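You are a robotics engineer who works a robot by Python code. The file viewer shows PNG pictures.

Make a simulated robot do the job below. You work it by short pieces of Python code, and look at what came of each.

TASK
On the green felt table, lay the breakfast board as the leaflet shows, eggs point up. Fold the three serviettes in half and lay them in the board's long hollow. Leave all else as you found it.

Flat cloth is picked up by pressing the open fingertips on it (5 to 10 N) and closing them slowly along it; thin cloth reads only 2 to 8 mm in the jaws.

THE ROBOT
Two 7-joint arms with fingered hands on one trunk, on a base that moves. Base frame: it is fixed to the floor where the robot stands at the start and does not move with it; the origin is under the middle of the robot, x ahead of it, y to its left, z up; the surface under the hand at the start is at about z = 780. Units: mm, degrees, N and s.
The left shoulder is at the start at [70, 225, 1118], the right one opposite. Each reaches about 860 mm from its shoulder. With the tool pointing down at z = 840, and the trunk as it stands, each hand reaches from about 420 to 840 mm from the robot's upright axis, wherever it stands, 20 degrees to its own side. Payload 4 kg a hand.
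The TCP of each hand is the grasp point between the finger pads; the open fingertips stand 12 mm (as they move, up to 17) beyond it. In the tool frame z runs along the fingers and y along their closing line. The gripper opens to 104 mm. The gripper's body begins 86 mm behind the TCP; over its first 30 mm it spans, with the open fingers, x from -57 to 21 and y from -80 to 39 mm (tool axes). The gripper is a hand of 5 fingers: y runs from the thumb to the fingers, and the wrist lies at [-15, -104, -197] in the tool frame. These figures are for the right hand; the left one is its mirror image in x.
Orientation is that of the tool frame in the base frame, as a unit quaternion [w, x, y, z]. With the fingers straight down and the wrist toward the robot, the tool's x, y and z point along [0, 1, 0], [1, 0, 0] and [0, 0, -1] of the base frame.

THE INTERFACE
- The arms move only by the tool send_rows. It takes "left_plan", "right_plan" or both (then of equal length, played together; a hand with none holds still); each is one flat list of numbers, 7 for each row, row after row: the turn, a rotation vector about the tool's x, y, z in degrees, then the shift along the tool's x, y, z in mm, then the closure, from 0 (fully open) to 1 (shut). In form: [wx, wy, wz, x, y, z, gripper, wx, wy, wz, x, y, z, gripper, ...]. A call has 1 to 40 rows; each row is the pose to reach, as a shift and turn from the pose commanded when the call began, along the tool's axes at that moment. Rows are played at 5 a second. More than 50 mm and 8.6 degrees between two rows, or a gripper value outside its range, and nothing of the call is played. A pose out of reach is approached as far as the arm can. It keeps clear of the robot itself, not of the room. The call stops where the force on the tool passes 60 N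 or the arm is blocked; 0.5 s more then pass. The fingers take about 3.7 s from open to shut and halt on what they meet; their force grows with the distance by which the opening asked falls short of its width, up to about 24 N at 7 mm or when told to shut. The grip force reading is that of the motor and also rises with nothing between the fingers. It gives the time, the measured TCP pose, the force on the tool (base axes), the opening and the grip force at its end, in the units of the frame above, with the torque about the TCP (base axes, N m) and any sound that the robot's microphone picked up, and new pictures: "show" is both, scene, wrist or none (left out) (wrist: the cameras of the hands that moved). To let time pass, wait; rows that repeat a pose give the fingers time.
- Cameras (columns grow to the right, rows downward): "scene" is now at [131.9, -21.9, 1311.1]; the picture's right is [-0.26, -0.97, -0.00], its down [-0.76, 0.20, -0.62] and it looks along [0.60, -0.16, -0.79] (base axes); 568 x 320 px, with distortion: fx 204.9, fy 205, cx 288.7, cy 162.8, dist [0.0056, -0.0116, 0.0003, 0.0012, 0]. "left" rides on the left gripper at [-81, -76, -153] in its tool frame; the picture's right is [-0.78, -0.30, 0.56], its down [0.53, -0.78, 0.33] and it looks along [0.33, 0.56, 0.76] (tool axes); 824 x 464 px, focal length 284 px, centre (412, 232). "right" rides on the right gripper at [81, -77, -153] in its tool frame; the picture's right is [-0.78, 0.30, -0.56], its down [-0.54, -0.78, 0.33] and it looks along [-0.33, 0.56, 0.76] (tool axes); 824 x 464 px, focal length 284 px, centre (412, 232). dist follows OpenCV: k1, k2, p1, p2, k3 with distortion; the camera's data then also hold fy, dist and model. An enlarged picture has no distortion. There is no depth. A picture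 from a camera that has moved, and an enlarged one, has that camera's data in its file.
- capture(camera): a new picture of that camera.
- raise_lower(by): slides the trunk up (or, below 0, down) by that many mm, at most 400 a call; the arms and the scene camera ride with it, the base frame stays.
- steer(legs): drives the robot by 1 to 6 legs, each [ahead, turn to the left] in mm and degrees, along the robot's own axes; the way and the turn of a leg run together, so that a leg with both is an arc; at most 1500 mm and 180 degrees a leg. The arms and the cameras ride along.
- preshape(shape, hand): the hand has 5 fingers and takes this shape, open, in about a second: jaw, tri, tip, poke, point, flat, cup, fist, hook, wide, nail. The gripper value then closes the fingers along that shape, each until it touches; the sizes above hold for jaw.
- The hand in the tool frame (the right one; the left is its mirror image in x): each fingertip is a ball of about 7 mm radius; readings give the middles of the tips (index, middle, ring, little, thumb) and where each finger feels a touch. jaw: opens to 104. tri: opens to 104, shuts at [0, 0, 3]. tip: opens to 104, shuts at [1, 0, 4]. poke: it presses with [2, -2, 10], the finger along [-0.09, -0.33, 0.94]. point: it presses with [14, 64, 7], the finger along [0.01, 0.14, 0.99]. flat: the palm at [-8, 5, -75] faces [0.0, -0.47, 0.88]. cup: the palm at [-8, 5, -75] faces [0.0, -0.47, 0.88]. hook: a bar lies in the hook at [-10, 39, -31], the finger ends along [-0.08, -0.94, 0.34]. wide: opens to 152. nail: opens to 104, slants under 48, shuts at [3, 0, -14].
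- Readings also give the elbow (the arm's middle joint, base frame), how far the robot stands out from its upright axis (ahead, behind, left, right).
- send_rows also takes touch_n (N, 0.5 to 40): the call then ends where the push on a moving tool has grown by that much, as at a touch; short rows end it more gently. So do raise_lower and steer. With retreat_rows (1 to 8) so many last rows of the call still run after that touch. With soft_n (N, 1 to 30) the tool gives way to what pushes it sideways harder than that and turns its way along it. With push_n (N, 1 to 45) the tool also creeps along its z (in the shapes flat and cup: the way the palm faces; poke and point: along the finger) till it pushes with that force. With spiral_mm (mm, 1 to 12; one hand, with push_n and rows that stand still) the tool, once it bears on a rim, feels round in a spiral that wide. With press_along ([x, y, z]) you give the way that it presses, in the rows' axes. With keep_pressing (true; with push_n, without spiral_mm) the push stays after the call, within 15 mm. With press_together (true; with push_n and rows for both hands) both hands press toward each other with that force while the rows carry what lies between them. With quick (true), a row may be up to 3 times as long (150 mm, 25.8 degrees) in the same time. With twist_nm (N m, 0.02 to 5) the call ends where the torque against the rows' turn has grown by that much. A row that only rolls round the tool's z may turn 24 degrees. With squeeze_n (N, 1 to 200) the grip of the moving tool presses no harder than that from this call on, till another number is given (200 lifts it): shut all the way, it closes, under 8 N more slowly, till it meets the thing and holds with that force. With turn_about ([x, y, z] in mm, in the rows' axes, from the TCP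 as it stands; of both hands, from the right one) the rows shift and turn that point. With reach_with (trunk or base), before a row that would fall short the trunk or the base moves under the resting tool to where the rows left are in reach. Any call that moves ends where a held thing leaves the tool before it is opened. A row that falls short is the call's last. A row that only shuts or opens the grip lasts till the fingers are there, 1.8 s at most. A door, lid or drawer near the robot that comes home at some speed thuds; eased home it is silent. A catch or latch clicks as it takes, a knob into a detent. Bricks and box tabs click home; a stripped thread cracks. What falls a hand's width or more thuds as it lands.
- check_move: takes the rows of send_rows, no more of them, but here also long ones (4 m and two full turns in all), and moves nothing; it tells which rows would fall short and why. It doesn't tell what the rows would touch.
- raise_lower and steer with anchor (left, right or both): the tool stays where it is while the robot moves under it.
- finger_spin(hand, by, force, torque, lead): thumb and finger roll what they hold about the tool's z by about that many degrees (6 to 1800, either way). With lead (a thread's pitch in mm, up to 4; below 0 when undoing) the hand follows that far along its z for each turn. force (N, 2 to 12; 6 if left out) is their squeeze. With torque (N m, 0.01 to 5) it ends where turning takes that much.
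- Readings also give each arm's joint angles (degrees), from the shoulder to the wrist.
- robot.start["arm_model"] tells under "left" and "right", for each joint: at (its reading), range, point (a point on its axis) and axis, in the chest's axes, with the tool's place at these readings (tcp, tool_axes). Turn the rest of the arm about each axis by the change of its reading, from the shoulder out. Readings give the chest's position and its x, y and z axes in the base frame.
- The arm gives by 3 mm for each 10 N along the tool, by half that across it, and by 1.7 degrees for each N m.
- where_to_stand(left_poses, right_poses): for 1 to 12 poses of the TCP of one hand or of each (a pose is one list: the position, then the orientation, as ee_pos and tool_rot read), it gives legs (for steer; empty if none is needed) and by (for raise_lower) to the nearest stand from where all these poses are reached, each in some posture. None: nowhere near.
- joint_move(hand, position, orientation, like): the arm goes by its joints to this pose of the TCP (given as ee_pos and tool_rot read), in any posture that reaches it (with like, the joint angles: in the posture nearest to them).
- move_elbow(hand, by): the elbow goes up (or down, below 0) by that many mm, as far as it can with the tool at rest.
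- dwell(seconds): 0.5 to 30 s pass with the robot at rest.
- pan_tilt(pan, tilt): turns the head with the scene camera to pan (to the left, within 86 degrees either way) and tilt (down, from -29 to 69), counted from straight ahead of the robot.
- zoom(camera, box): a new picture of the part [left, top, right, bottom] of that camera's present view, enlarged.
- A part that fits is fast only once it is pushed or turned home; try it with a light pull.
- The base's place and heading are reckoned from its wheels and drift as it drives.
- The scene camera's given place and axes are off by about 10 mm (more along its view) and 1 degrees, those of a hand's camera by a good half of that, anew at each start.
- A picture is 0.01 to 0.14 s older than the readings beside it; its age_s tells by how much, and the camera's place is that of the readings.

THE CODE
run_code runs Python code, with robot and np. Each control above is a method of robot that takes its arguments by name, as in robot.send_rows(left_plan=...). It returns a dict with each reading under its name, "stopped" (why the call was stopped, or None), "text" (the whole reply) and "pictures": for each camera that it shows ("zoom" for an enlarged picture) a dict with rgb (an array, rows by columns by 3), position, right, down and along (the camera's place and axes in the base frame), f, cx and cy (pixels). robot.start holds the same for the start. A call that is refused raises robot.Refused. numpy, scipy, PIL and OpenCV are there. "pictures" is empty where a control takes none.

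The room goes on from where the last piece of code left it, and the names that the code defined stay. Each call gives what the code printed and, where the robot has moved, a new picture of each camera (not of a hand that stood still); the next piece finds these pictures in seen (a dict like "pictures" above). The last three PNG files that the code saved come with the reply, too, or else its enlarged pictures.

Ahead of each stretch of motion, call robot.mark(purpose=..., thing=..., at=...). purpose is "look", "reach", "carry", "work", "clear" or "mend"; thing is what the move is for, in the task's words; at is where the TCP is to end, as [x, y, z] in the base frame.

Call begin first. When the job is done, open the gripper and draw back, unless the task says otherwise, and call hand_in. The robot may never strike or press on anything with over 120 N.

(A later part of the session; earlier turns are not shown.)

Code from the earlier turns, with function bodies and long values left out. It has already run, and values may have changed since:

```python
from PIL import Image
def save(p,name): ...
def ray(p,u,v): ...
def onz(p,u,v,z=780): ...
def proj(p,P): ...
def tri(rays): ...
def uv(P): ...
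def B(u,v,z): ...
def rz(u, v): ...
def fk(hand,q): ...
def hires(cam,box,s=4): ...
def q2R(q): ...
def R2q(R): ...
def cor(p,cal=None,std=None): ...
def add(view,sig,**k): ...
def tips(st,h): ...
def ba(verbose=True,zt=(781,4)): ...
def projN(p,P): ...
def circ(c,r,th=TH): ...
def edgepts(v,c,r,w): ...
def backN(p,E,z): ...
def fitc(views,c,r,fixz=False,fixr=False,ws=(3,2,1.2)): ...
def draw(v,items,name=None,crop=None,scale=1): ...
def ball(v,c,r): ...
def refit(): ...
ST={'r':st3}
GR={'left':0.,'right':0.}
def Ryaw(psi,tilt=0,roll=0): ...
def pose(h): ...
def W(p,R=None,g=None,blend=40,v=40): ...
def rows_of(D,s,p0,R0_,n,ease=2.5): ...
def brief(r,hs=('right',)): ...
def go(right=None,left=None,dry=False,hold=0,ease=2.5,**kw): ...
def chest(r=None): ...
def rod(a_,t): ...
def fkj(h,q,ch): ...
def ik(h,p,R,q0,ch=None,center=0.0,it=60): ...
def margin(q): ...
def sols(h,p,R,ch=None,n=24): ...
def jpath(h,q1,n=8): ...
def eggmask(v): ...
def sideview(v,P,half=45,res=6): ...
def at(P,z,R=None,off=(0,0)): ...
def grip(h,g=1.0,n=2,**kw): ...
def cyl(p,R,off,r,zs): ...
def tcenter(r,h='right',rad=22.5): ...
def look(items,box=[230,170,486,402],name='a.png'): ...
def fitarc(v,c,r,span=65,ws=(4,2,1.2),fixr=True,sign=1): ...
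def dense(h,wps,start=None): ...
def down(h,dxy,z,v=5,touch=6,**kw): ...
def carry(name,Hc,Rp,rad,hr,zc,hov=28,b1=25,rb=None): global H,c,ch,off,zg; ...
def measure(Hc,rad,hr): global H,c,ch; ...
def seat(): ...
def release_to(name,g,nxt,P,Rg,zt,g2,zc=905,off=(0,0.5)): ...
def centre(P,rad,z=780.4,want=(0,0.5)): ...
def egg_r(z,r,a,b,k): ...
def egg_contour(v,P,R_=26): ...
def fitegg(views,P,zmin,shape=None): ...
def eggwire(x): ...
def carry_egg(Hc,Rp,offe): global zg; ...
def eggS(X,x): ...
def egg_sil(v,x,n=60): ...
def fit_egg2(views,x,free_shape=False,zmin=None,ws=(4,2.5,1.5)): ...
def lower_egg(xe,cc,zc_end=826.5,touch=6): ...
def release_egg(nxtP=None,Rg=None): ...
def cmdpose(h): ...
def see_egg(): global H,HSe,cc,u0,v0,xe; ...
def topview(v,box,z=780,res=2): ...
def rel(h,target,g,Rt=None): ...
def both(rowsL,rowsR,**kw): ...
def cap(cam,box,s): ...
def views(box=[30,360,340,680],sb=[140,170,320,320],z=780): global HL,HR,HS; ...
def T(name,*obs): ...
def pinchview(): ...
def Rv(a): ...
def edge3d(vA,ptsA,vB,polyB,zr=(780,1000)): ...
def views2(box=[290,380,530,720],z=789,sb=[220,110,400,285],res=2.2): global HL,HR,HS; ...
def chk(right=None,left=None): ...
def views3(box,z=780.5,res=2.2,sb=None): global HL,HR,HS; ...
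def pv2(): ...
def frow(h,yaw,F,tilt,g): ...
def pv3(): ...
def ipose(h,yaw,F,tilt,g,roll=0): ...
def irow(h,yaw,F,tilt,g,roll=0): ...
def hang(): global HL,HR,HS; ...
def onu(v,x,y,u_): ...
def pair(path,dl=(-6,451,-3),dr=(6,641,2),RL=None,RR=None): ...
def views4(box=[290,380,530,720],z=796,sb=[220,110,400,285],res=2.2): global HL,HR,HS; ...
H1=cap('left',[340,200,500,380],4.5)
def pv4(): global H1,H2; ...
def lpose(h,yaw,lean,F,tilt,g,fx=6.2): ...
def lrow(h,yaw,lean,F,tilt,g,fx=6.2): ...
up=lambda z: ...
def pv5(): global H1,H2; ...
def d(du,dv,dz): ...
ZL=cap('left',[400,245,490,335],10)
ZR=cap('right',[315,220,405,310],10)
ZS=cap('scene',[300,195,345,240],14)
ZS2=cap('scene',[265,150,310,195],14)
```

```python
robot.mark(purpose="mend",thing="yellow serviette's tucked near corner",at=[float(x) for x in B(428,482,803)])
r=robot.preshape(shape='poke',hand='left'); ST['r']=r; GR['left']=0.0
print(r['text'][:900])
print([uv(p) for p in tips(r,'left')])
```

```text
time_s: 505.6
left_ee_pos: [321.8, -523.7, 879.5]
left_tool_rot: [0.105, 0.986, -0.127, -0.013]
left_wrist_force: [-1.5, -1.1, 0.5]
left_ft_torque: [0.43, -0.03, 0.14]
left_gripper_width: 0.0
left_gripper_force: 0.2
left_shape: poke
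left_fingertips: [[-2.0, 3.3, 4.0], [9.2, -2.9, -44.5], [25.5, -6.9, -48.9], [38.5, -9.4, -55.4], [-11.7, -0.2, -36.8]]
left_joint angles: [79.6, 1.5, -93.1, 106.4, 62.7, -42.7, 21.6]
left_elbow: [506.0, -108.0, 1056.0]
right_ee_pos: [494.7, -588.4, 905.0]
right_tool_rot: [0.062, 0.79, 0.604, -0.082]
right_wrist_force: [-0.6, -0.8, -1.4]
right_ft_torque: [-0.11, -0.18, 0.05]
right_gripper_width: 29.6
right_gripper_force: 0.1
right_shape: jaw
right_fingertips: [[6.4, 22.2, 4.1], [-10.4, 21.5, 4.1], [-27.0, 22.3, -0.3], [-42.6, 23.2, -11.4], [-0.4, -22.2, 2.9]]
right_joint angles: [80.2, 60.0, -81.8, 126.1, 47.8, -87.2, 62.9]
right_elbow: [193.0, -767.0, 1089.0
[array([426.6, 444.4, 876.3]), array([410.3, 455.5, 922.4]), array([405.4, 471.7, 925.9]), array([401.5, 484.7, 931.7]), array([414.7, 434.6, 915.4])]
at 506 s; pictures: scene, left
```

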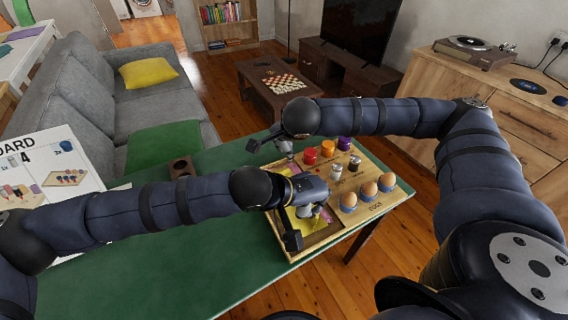

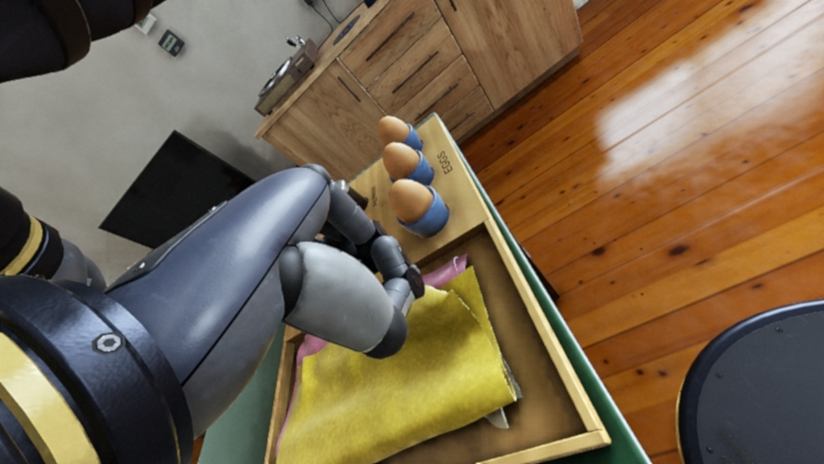

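```python
RL=Rv(12)@Ryaw(-90); TIP=np.array([-2.0,3.3,4.0])
def PK(F,R=None): 
    R=RL if R is None else R
    return B(*F)-R@TIP
r=go(left=[W(PK((427,478,822)),RL,g=0,blend=10,v=20),W(PK((426,479,800.5)),RL,g=0,v=7)])
print([uv(p) for p in tips(r,'left')][0])
r=go(left=[W(PK((399,496,800.5)),RL,g=0,v=5)])
print([uv(p) for p in tips(r,'left')][0])
def nearlook():
    global ZL,ZS
    ZL=cap('left',[330,170,560,400],4); ZS=cap('scene',[280,185,345,250],10)
    save(ZL,'a.png'); save(ZS,'c.png')
    Image.fromarray(np.hstack([topview(v,[330,395,510,530],z=800,res=4) for v in (ZS,ZL)])).save('b.png')
nearlook()
```

```text
left uvz [422.6 481.6 803.4] yaw -89.8 zax [0.21, 0.002, -0.978] F [1.2 0.9 0.5] w 0.0 gf 0.1 q [73.4, 1.7, -99.3, 96.1, 63.8, -33.8, 11.0] elb [ -27.6  508.2 1022. ]
t 507.8 stopped None {"left joints allow a turn about the tool's z of": [10.0, -80.0]}
[423.9 478.9 801. ]
left uvz [395.2 498.2 804. ] yaw -89.8 zax [0.21, 0.002, -0.978] F [1.3 1.  1. ] w 0.0 gf 0.1 q [74.6, 6.3, -99.6, 97.8, 68.2, -32.3, 6.2] elb [ -54.7  509.2 1028. ]
t 509.8 stopped None {"left joints allow a turn about the tool's z of": [0.0, -100.0]}
[396.6 495.5 801.6]
at 510 s; pictures: scene, left, a.png, c.png, b.png
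```

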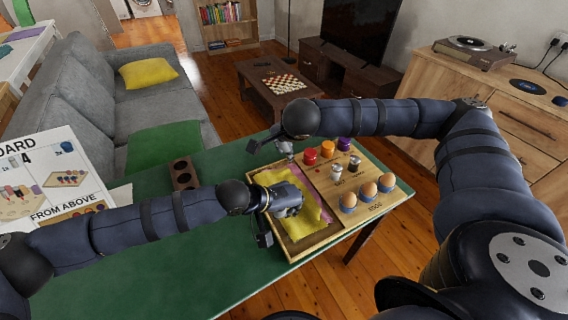

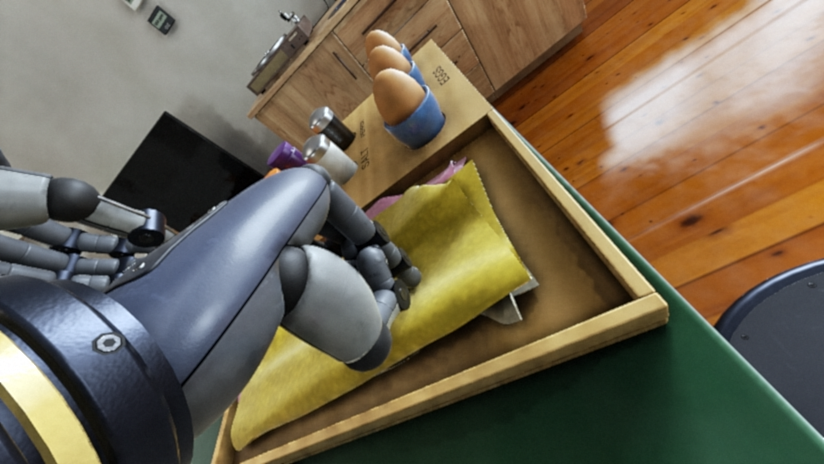

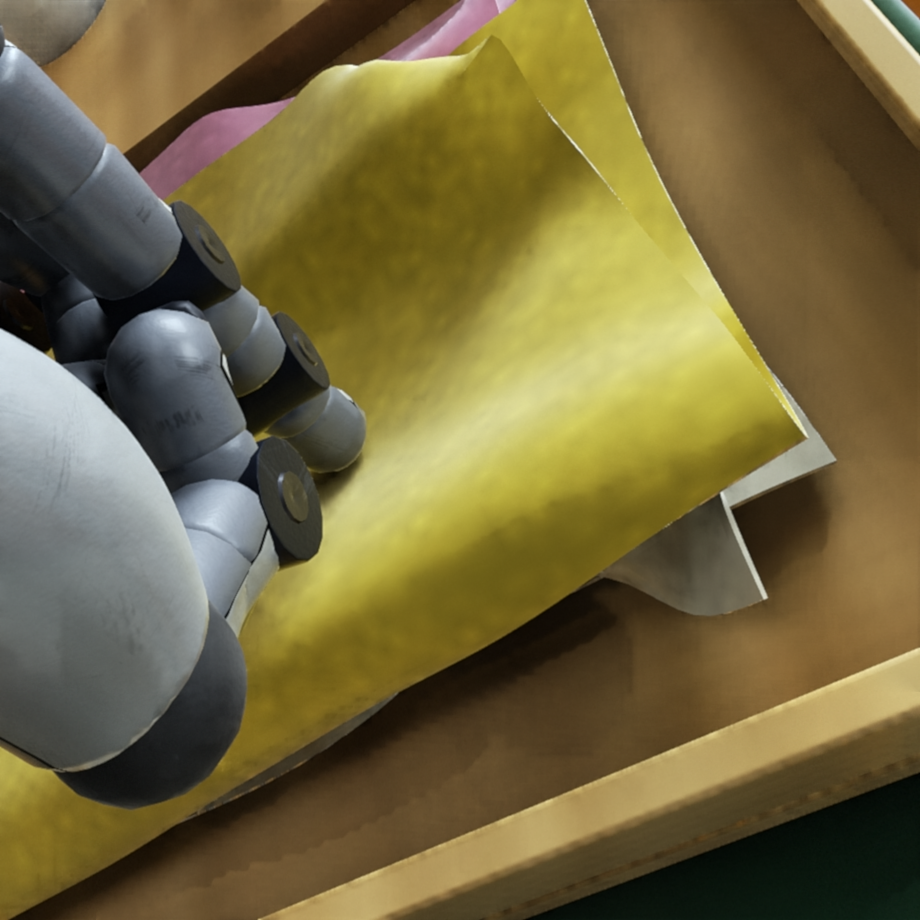

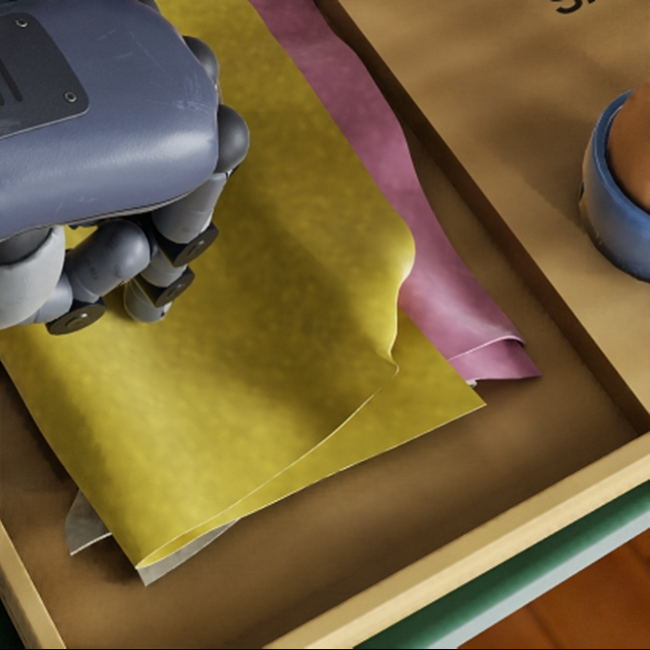

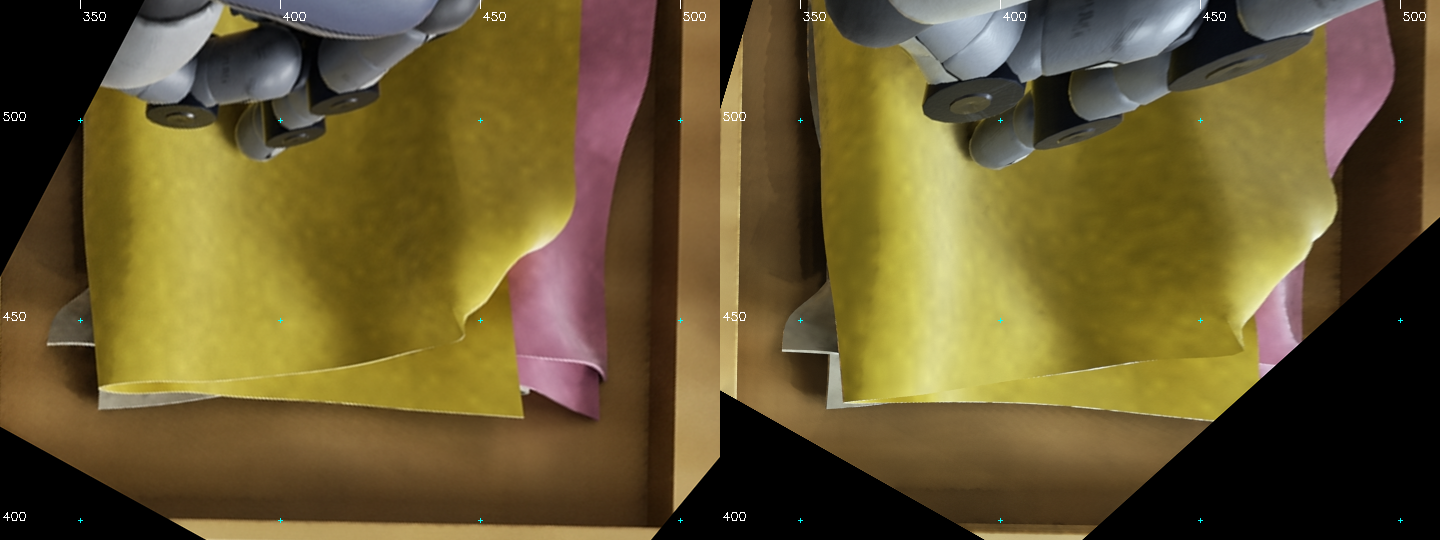

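```python
T('peak LL',(H1,447,360),(ZL,493,37))
T('peak LS',(ZS,397,370),(ZL,493,37))
T('fold near LS',(ZS,136,568),(ZL,806,436))
T('white corner LS',(ZS,146,586),(ZL,835,461))
T('white top corner LS',(ZS,72,554),(ZL,767,598))
print(ST['r']['left_fingertips'], [k for k in ST['r'].keys()])
print(ST['r']['text'])
```

```text
peak LL [442.  441.2 815.7] [2.1 2.1]
peak LS [438.2 439.2 817.3] [0.3 0.3]
fold near LS [350.8 427.3 818.6] [0.5 0.5]
white corner LS [354.5 427.3 802.9] [0.7 0.7]
white top corner LS [339.4 439.4 814. ] [0.3 0.3]
[[-2.7, 0.8, 2.6], [9.0, -4.4, -47.6], [24.9, -7.1, -54.7], [37.1, -9.0, -61.7], [-6.6, -3.1, -41.8]] ['stopped', 'text', 'time_s', 'left_ee_pos', 'left_tool_rot', 'left_wrist_force', 'left_ft_torque', 'left_gripper_width', 'left_gripper_force', 'left_shape', 'left_fingertips', 'left_joint angles', 'left_elbow', 'right_ee_pos', 'right_tool_rot', 'right_wrist_force', 'right_ft_torque', 'right_gripper_width', 'right_gripper_force', 'right_shape', 'right_fingertips', 'right_joint angles', 'right_elbow', "left joints allow a turn about the tool's z of", 'trunk travel left (down, up)', 'robot x, y, heading', 'stands out', 'chest position', 'chest axes', 'head pan, tilt', 'pictures']
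time_s: 509.8
left_ee_pos: [378.9, -510.7, 804.0]
left_tool_rot: [0.105, 0.986, -0.128, -0.013]
left_wrist_force: [0.6, -1.5, 1.0]
left_ft_torque: [0.14, 0.27, 0.18]
left_gripper_width: 0.0
left_gripper_force: 0.1
left_shape: poke
left_fingertips: [[-2.7, 0.8, 2.6], [9.0, -4.4, -47.6], [24.9, -7.1, -54.7], [37.1, -9.0, -61.7], [-6.6, -3.1, -41.8]]
left_joint angles: [74.6, 6.3, -99.6, 97.8, 68.2, -32.3, 6.2]
left_elbow: [506.0, -79.0, 1028.0]
right_ee_pos: [494.7, -588.5, 905.0]
right_tool_rot: [0.062, 0.79, 0.604, -0.082]
right_wrist_force: [0.1, 0.0, -0.7]
right_ft_torque: [-0.21, -0.1, 0.14]
right_gripper_width: 29.6
right_gripper_force: 0.2
right_shape: jaw
right_fingertips: [[6.4, 22.2, 4.1], [-10.4, 21.5, 4.1], [-27.0, 22.3, -0.3], [-42.6, 23.2, -11.4], [-0.4, -22.2, 2.9]]
right_joint angles: [79.9, 60.0, -81.9, 126.1, 47.5, -87.0, 63.0]
right_elbow: [193.0, -767.0, 1090.0]
left joints allow a turn about the tool's z of: [0.0, -100.0]
trunk travel left (down, up): [-614.0, 326.0]
robot x, y, heading: [72.7, -219.9, -13.7]
stands out: [560.0, 270.0, 310.0, 570.0]
chest position: [71.9, -220.4, 1119.1]
chest axes: [[0.9704, -0.2414, -0.0002], [0.2414, 0.9704, 0.0001], [0.0001, -0.0002, 1.0]]
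head pan, tilt: [-30.0, 48.0]
at 510 s; pictures: none, as the robot has not moved
```

```python
TIP=np.array([-2.7,0.8,2.6])
r=go(left=[W(PK((403,491,807)),RL,g=0,blend=5,v=10),W(PK((426,477,807)),RL,g=0,blend=4,v=12),W(PK((426,477,798.4)),RL,g=0,v=5)],hold=2)
print([uv(p) for p in tips(r,'left')][0], r['left_fingertips'][0])
r=go(left=[W(PK((412,485,798.4)),RL,g=0,v=5)],hold=1)
print([uv(p) for p in tips(r,'left')][0], r['left_fingertips'][0])
nearlook()
```

```text
left uvz [425.1 479.7 800.9] yaw -89.8 zax [0.21, 0.002, -0.978] F [0.4 1.2 1.2] w 0.0 gf 0.1 q [73.3, 1.2, -99.8, 95.8, 63.2, -33.5, 11.8] elb [ -25.3  507.8 1021. ]
t 511.9 stopped None {'left_mean force': [1.19, -1.03, 0.89], 'right_mean force': [0.29, 0.03, -0.75], "left joints allow a turn about the tool's z of": [10.0, -80.0]}
[426.5 477.  798.5] [-2.7, 0.8, 2.6]
left uvz [410.7 488.1 801. ] yaw -89.8 zax [0.21, 0.002, -0.978] F [ 1.6 -0.4  0.4] w 0.0 gf 0.0 q [74.0, 3.6, -100.0, 96.8, 65.2, -32.7, 9.5] elb [ -39.1  509.2 1025. ]
t 513.4 stopped None {"left joints allow a turn about the tool's z of": [70.0, -90.0]}
[412.  485.4 798.6] [-2.7, 0.8, 2.6]
at 513 s; pictures: scene, left, a.png, c.png, b.png
```

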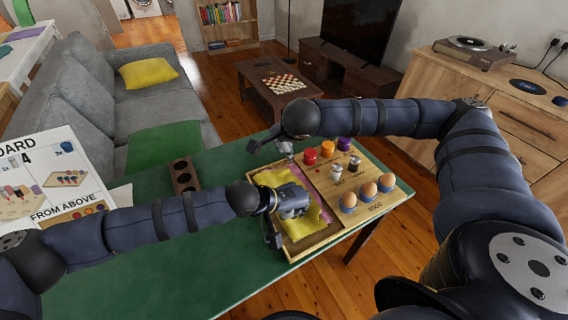

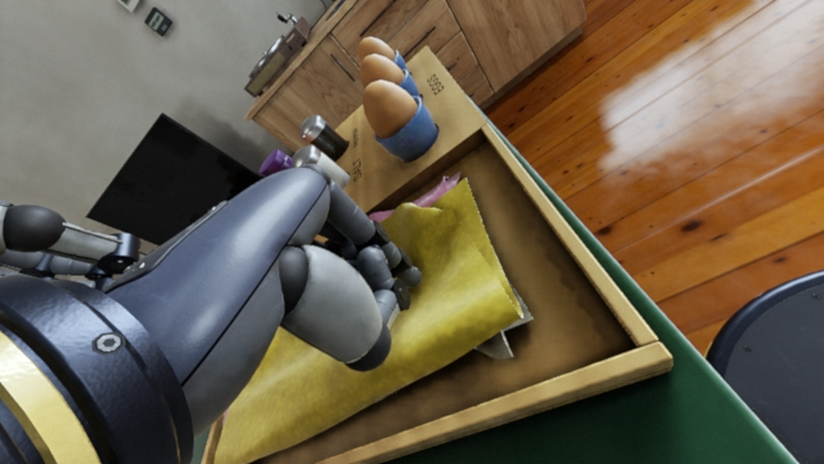

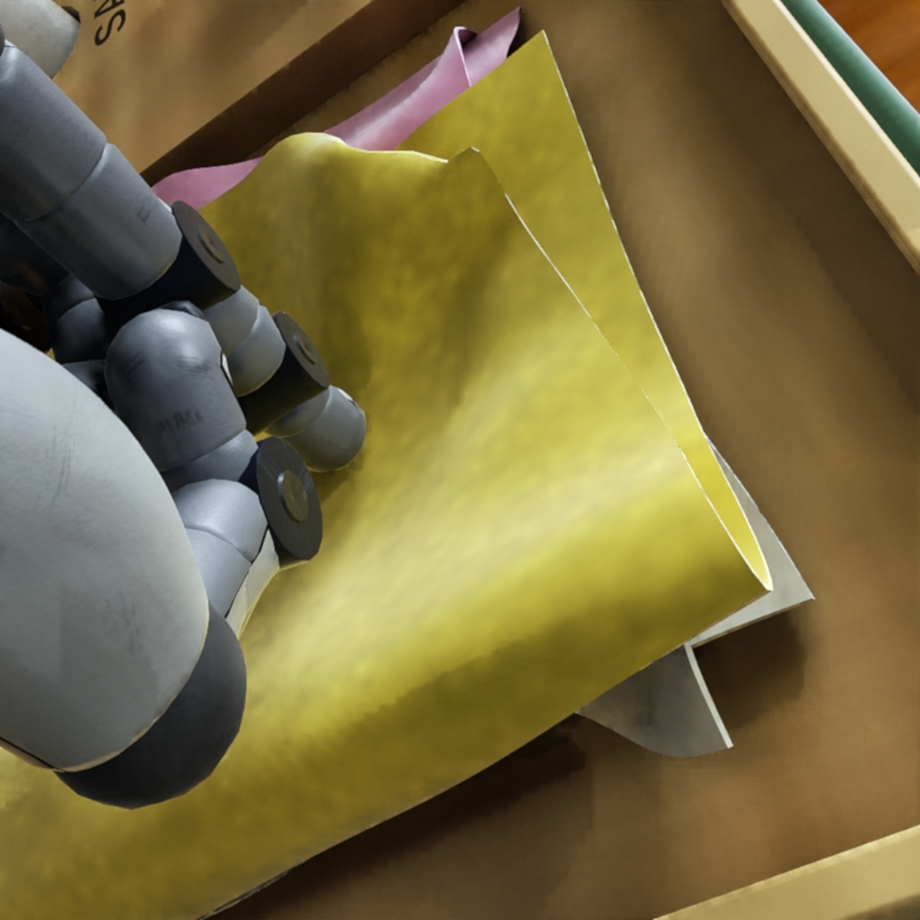

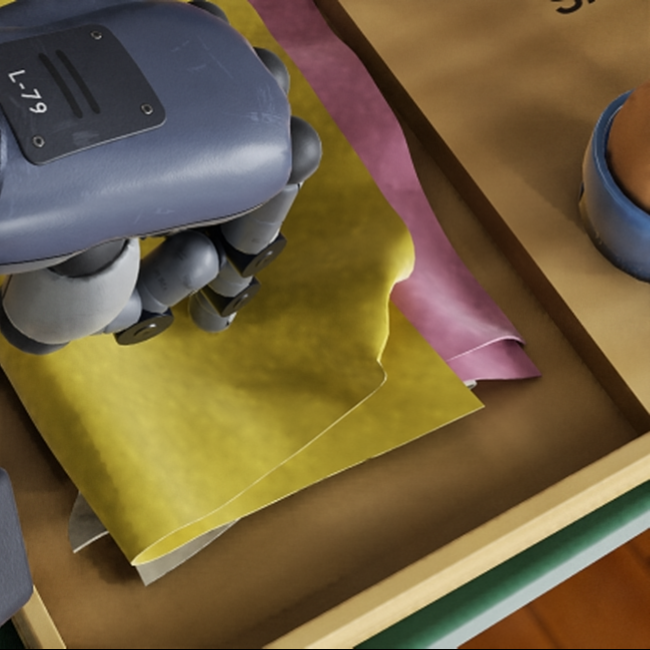

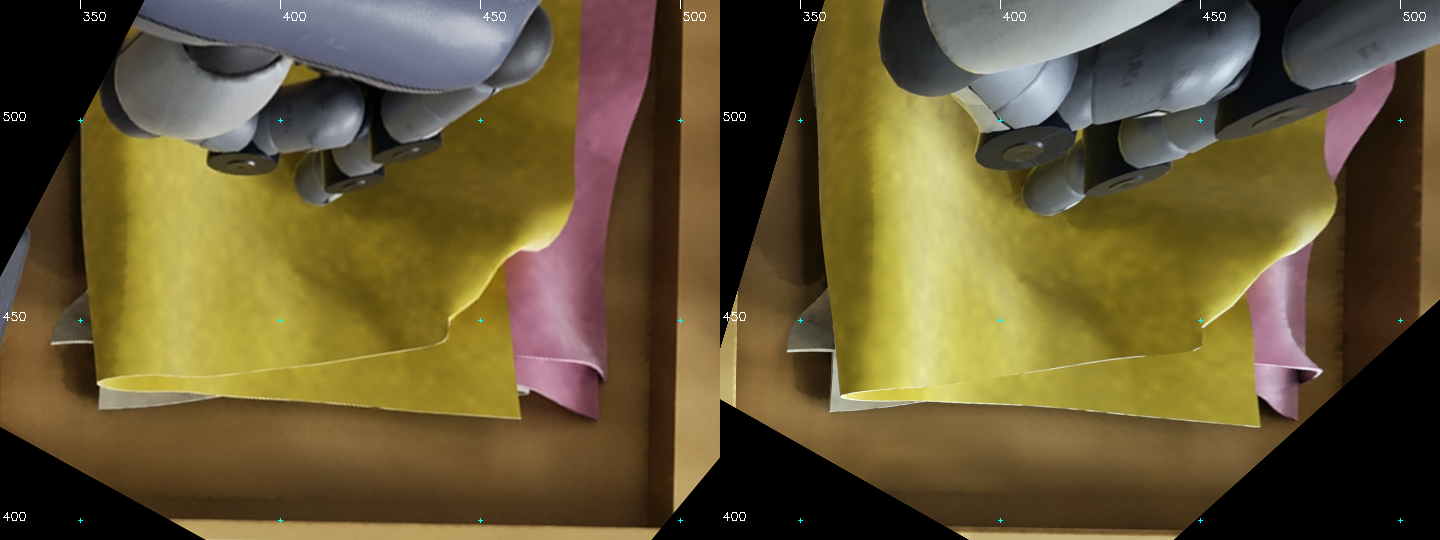

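```python
r=go(left=[W(PK((412,485,796.9)),RL,g=0,v=3)],hold=2)
print([uv(p) for p in tips(r,'left')][0], r['left_fingertips'][0])
r=go(left=[W(PK((396,494,796.9)),RL,g=0,v=5)],hold=2)
print([uv(p) for p in tips(r,'left')][0], r['left_fingertips'][0])
nearlook()
```

```text
left uvz [410.7 487.3 799.8] yaw -89.8 zax [0.21, 0.002, -0.978] F [1.8 0.6 3.3] w 0.0 gf 0.1 q [73.7, 3.6, -100.0, 96.8, 64.9, -32.6, 9.6] elb [ -38.9  508.3 1023. ]
t 514.7 stopped None {'left_mean force': [0.16, -1.99, 2.95], 'right_mean force': [0.3, 0.02, -0.75], "left joints allow a turn about the tool's z of": [10.0, -90.0]}
[412.6 486.  796.6] [-1.3, 1.2, 3.5]
left uvz [394.9 496.5 799.8] yaw -89.8 zax [0.21, 0.002, -0.978] F [1.7 0.6 4.1] w 0.0 gf 0.0 q [74.4, 6.3, -100.3, 97.8, 67.6, -31.6, 6.7] elb [ -54.7  509.2 1027. ]
t 516.9 stopped None {'left_mean force': [-0.07, -2.42, 3.6], 'right_mean force': [0.3, 0.03, -0.75], "left joints allow a turn about the tool's z of": [0.0, -100.0]}
[396.9 495.2 796.6] [-1.3, 1.2, 3.5]
at 517 s; pictures: scene, left, a.png, c.png, b.png
```

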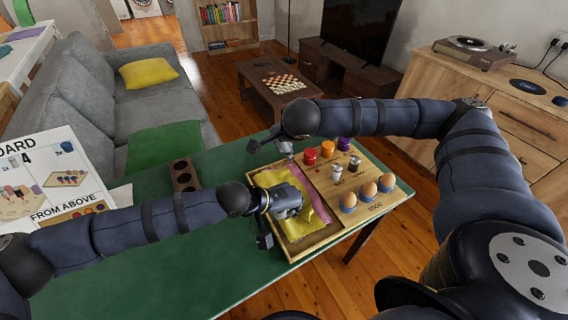

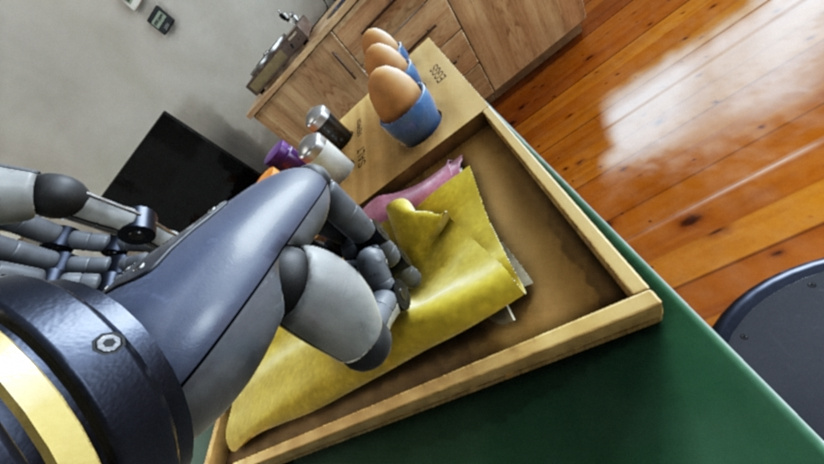

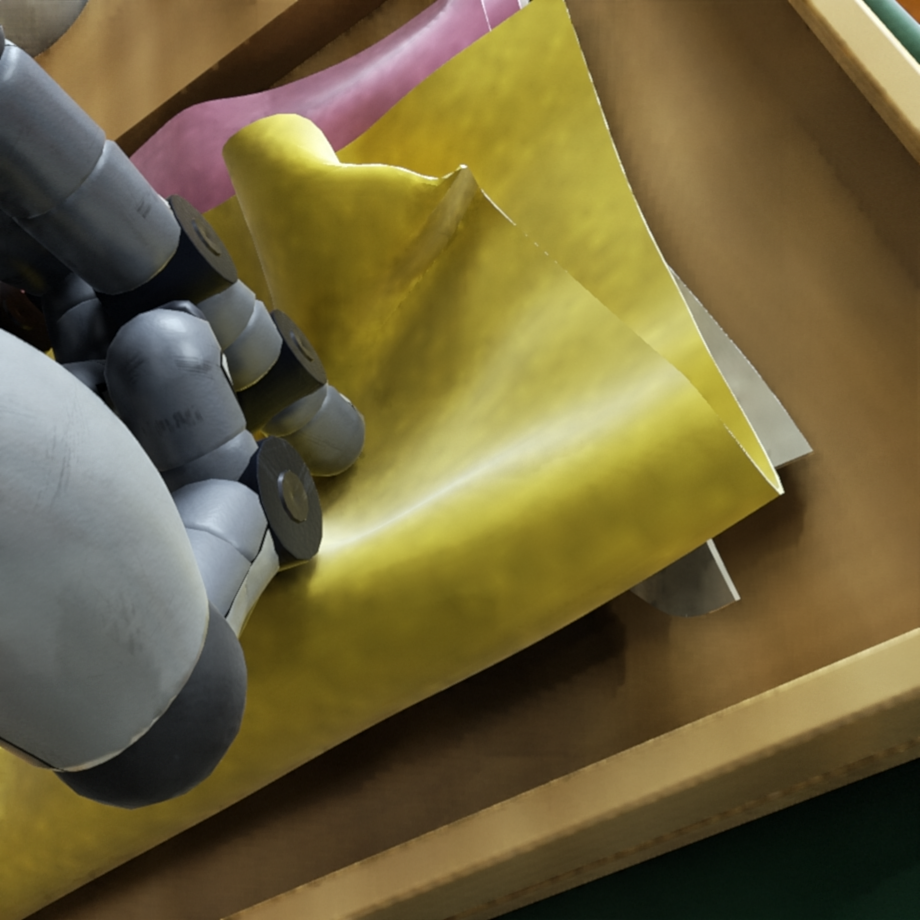

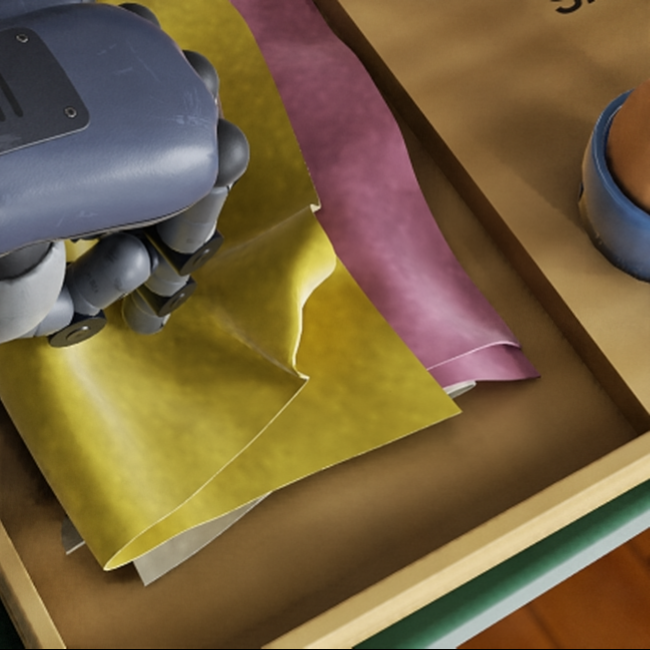

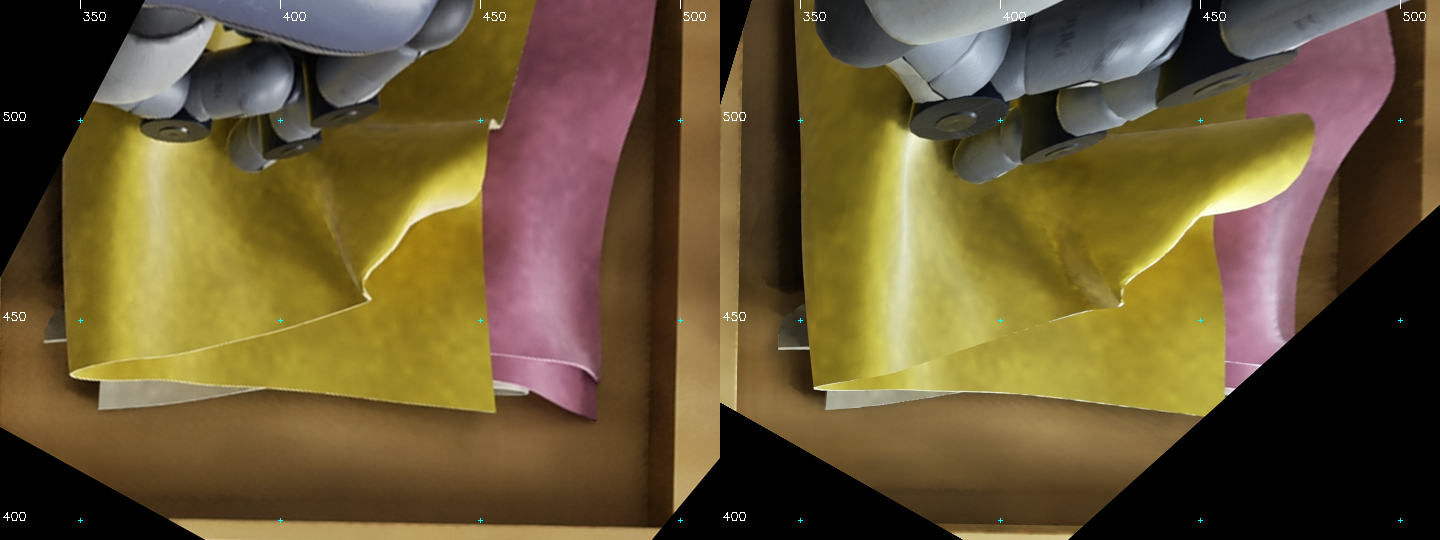

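```python
r=go(left=[W(PK((428,473,797.2)),RL,g=0,v=5)],hold=2)
print([uv(p) for p in tips(r,'left')][0], r['left_fingertips'][0])
nearlook()
```

```text
left uvz [426.7 476.2 800. ] yaw -89.8 zax [0.21, 0.002, -0.978] F [0.  0.6 1.3] w 0.0 gf 0.1 q [72.5, 1.0, -99.3, 96.0, 62.0, -34.2, 12.2] elb [ -23.8  506.1 1017. ]
t 520.2 stopped None {'left_mean force': [0.77, 0.26, 1.6], 'right_mean force': [0.28, 0.05, -0.77], "left joints allow a turn about the tool's z of": [10.0, -80.0]}
[427.1 474.4 797. ] [-1.8, -0.2, 3.0]
at 520 s; pictures: scene, left, a.png, c.png, b.png
```

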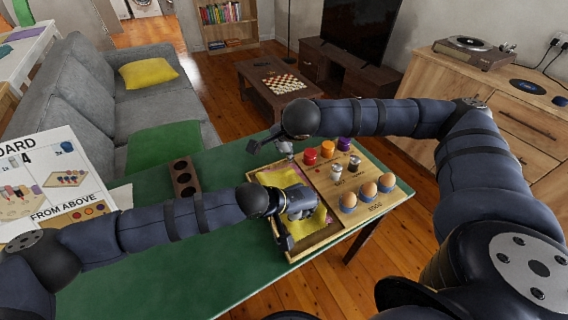

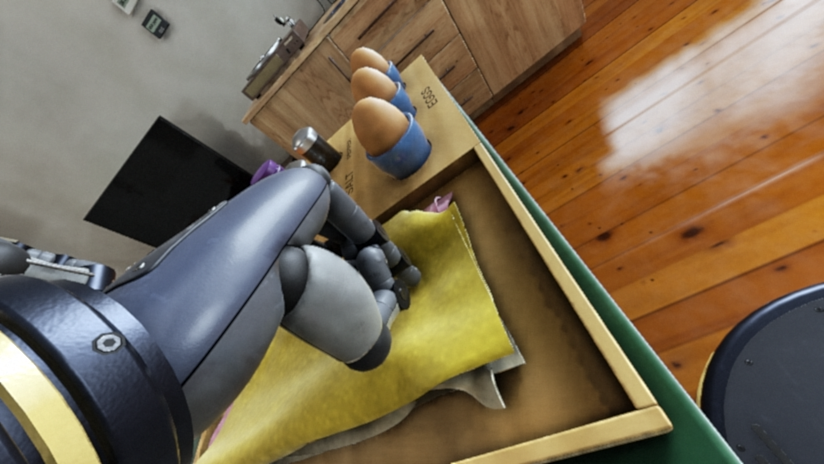

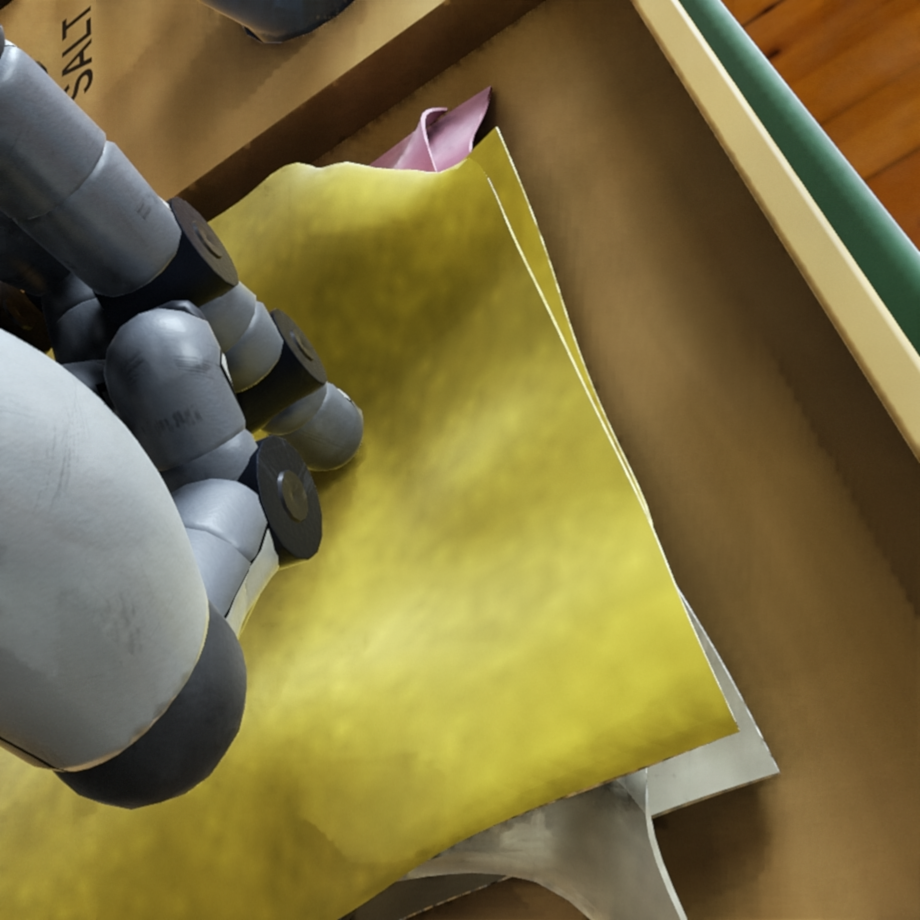

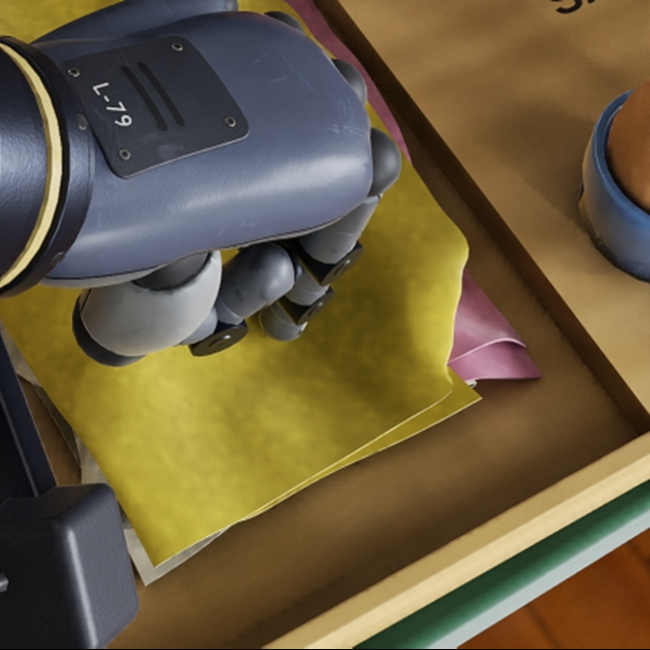

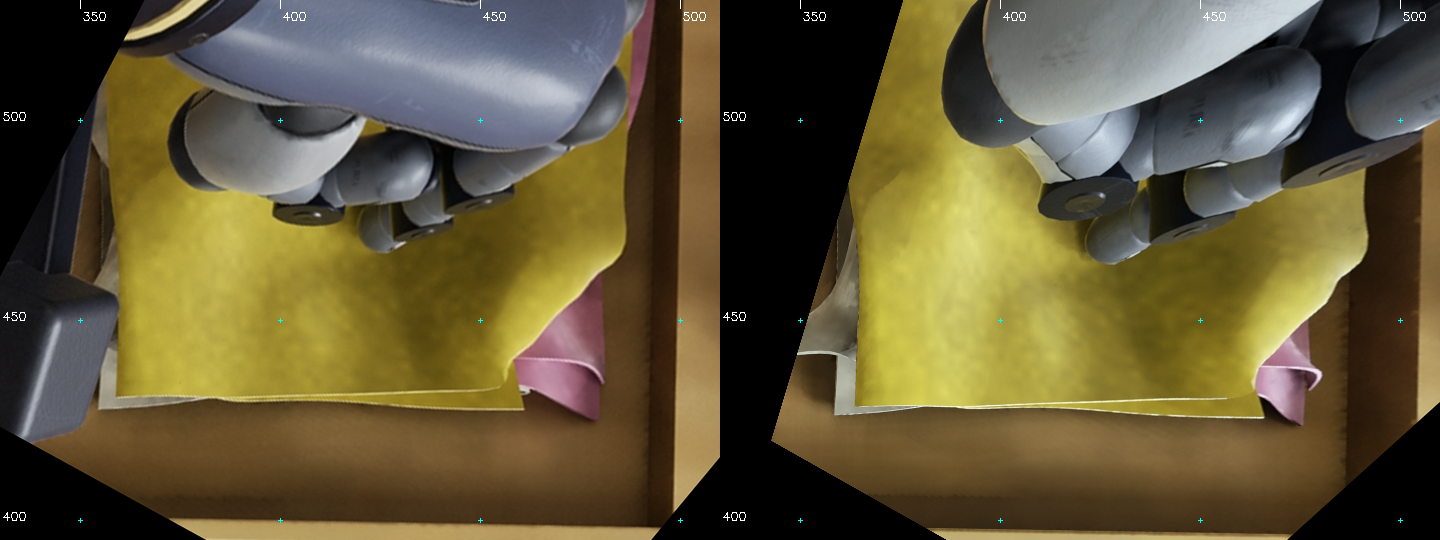

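```python
Z1=cap('left',[385,185,475,245],11); Z2=cap('scene',[312,200,342,232],20)
save(Z1,'a.png'); save(Z2,'c.png')
Z3=cap('right',[0,0,824,464],1); save(Z3,'b.png')
```

```text
at 520 s; pictures: a.png, c.png, b.png
```

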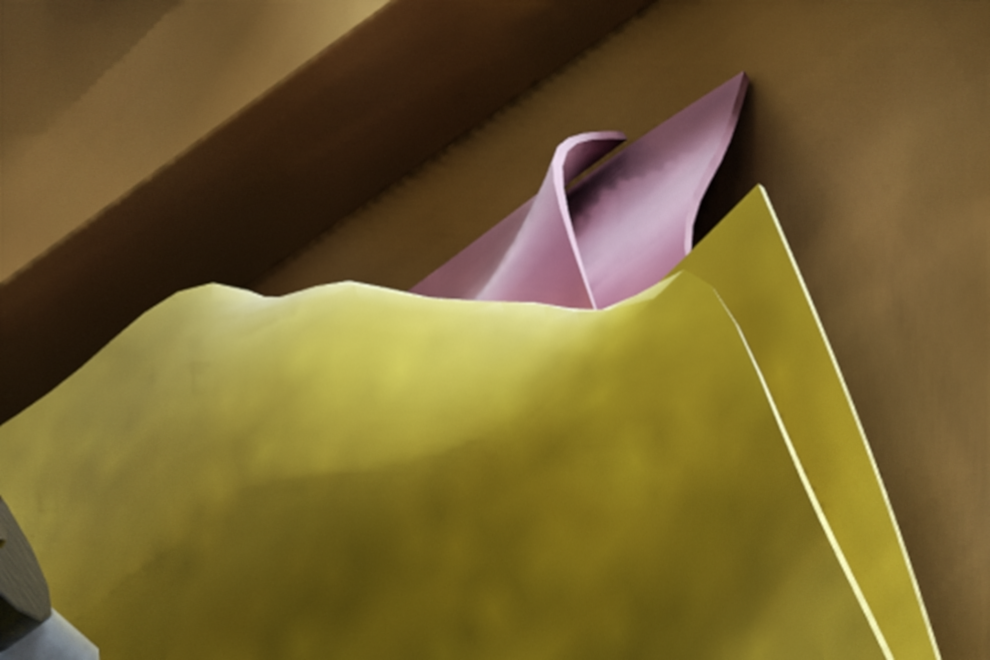

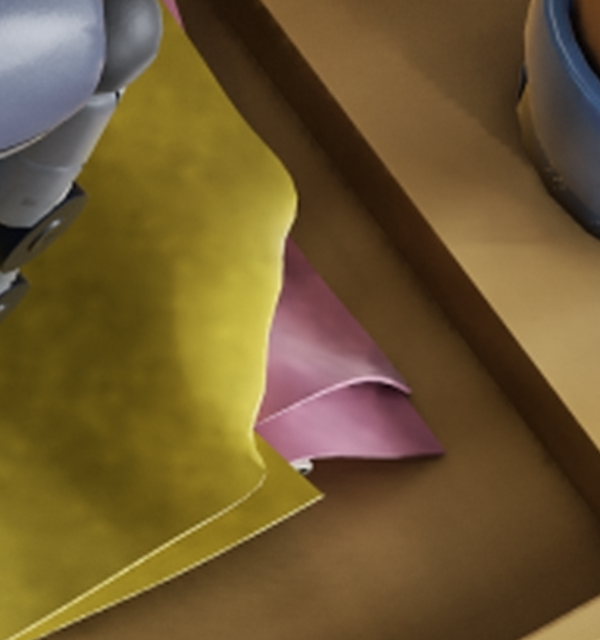

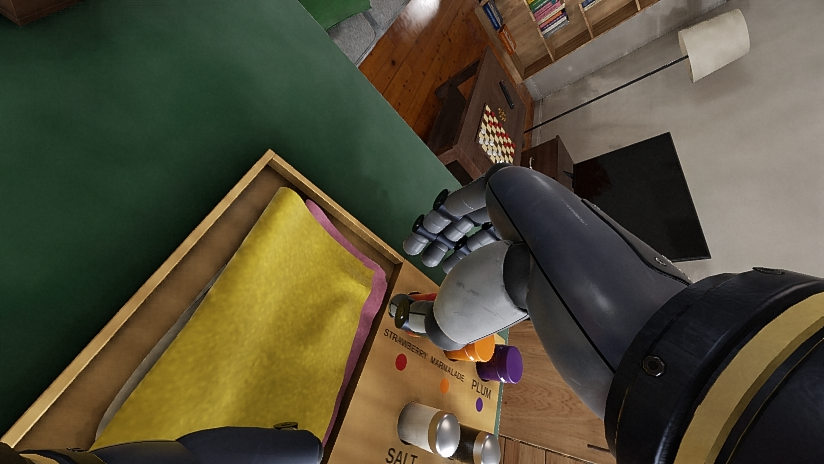

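```python
r=go(left=[W(PK((435,472,797.3)),RL,g=0,blend=0.5,v=4),W(PK((404,475,797.3)),RL,g=0,v=6)],hold=1)
print([uv(p) for p in tips(r,'left')][0], r['left_fingertips'][0])
nearlook()
```

```text
left uvz [402.9 478.1 800.1] yaw -89.8 zax [0.21, 0.002, -0.978] F [0.8 0.3 1.1] w 0.0 gf 0.0 q [73.5, 5.0, -100.2, 99.7, 62.1, -33.3, 12.4] elb [ -47.1  508.1 1022. ]
t 523.1 stopped None {"left joints allow a turn about the tool's z of": [10.0, -90.0]}
[400.9 475.3 797.8] [-2.8, -2.4, 1.8]
at 524 s; pictures: scene, left, a.png, c.png, b.png
```

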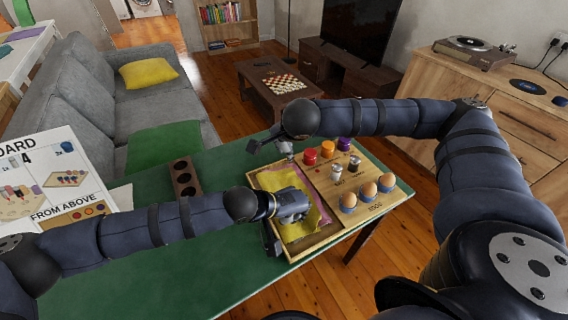

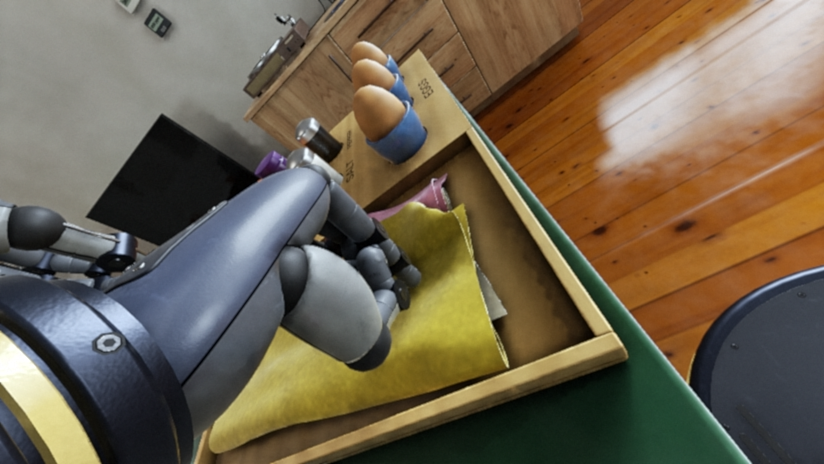

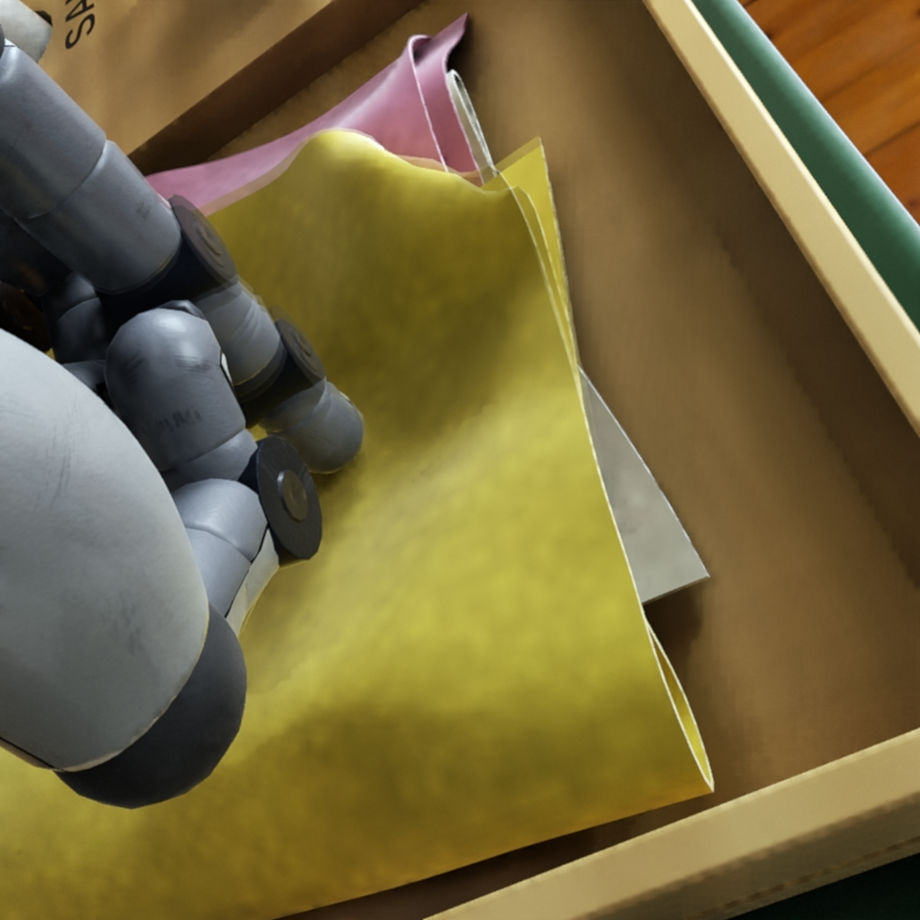

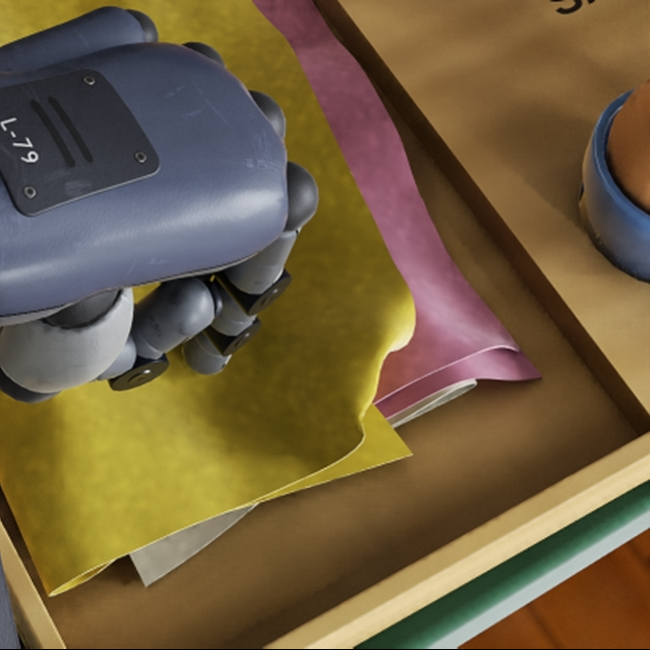

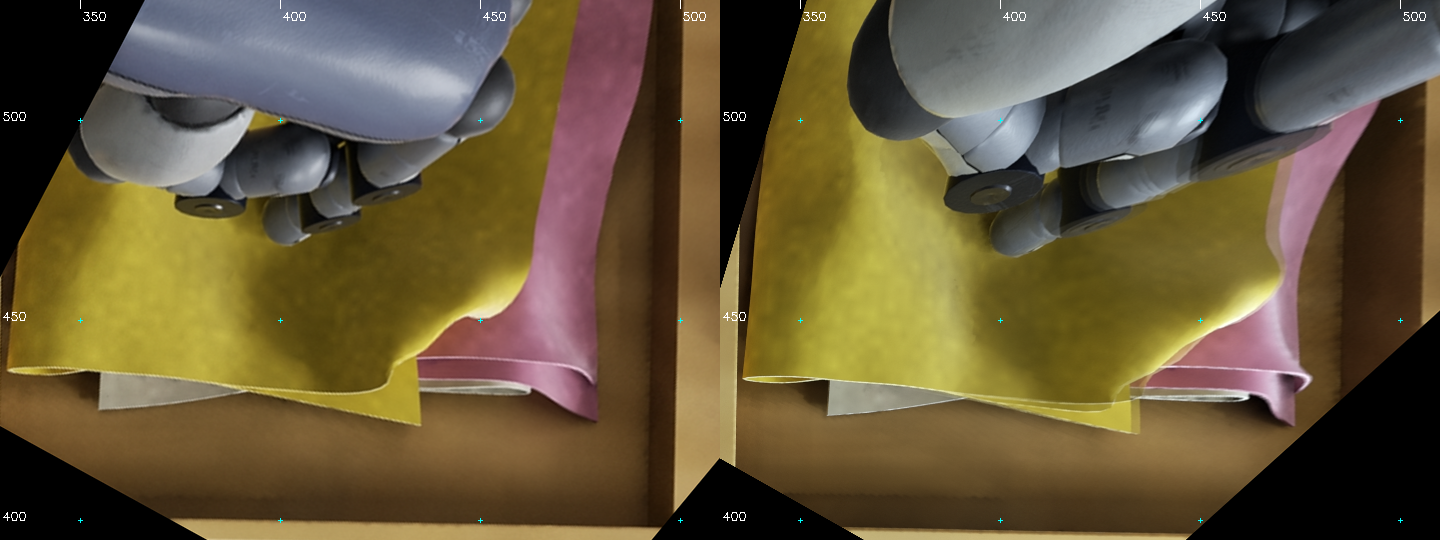

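```python
HS=cap('scene',[220,110,400,285],5); save(HS,'a.png')
HR=cap('right',[60,130,460,464],2.5); HL=cap('left',[180,140,640,464],2.2)
Image.fromarray(np.hstack([topview(v,[300,385,520,715],z=800,res=2.4) for v in (HS,HR,HL)])).save('b.png')
ZL=cap('left',[385,170,525,385],5); save(ZL,'c.png')
```

```text
at 524 s; pictures: a.png, b.png, c.png
```

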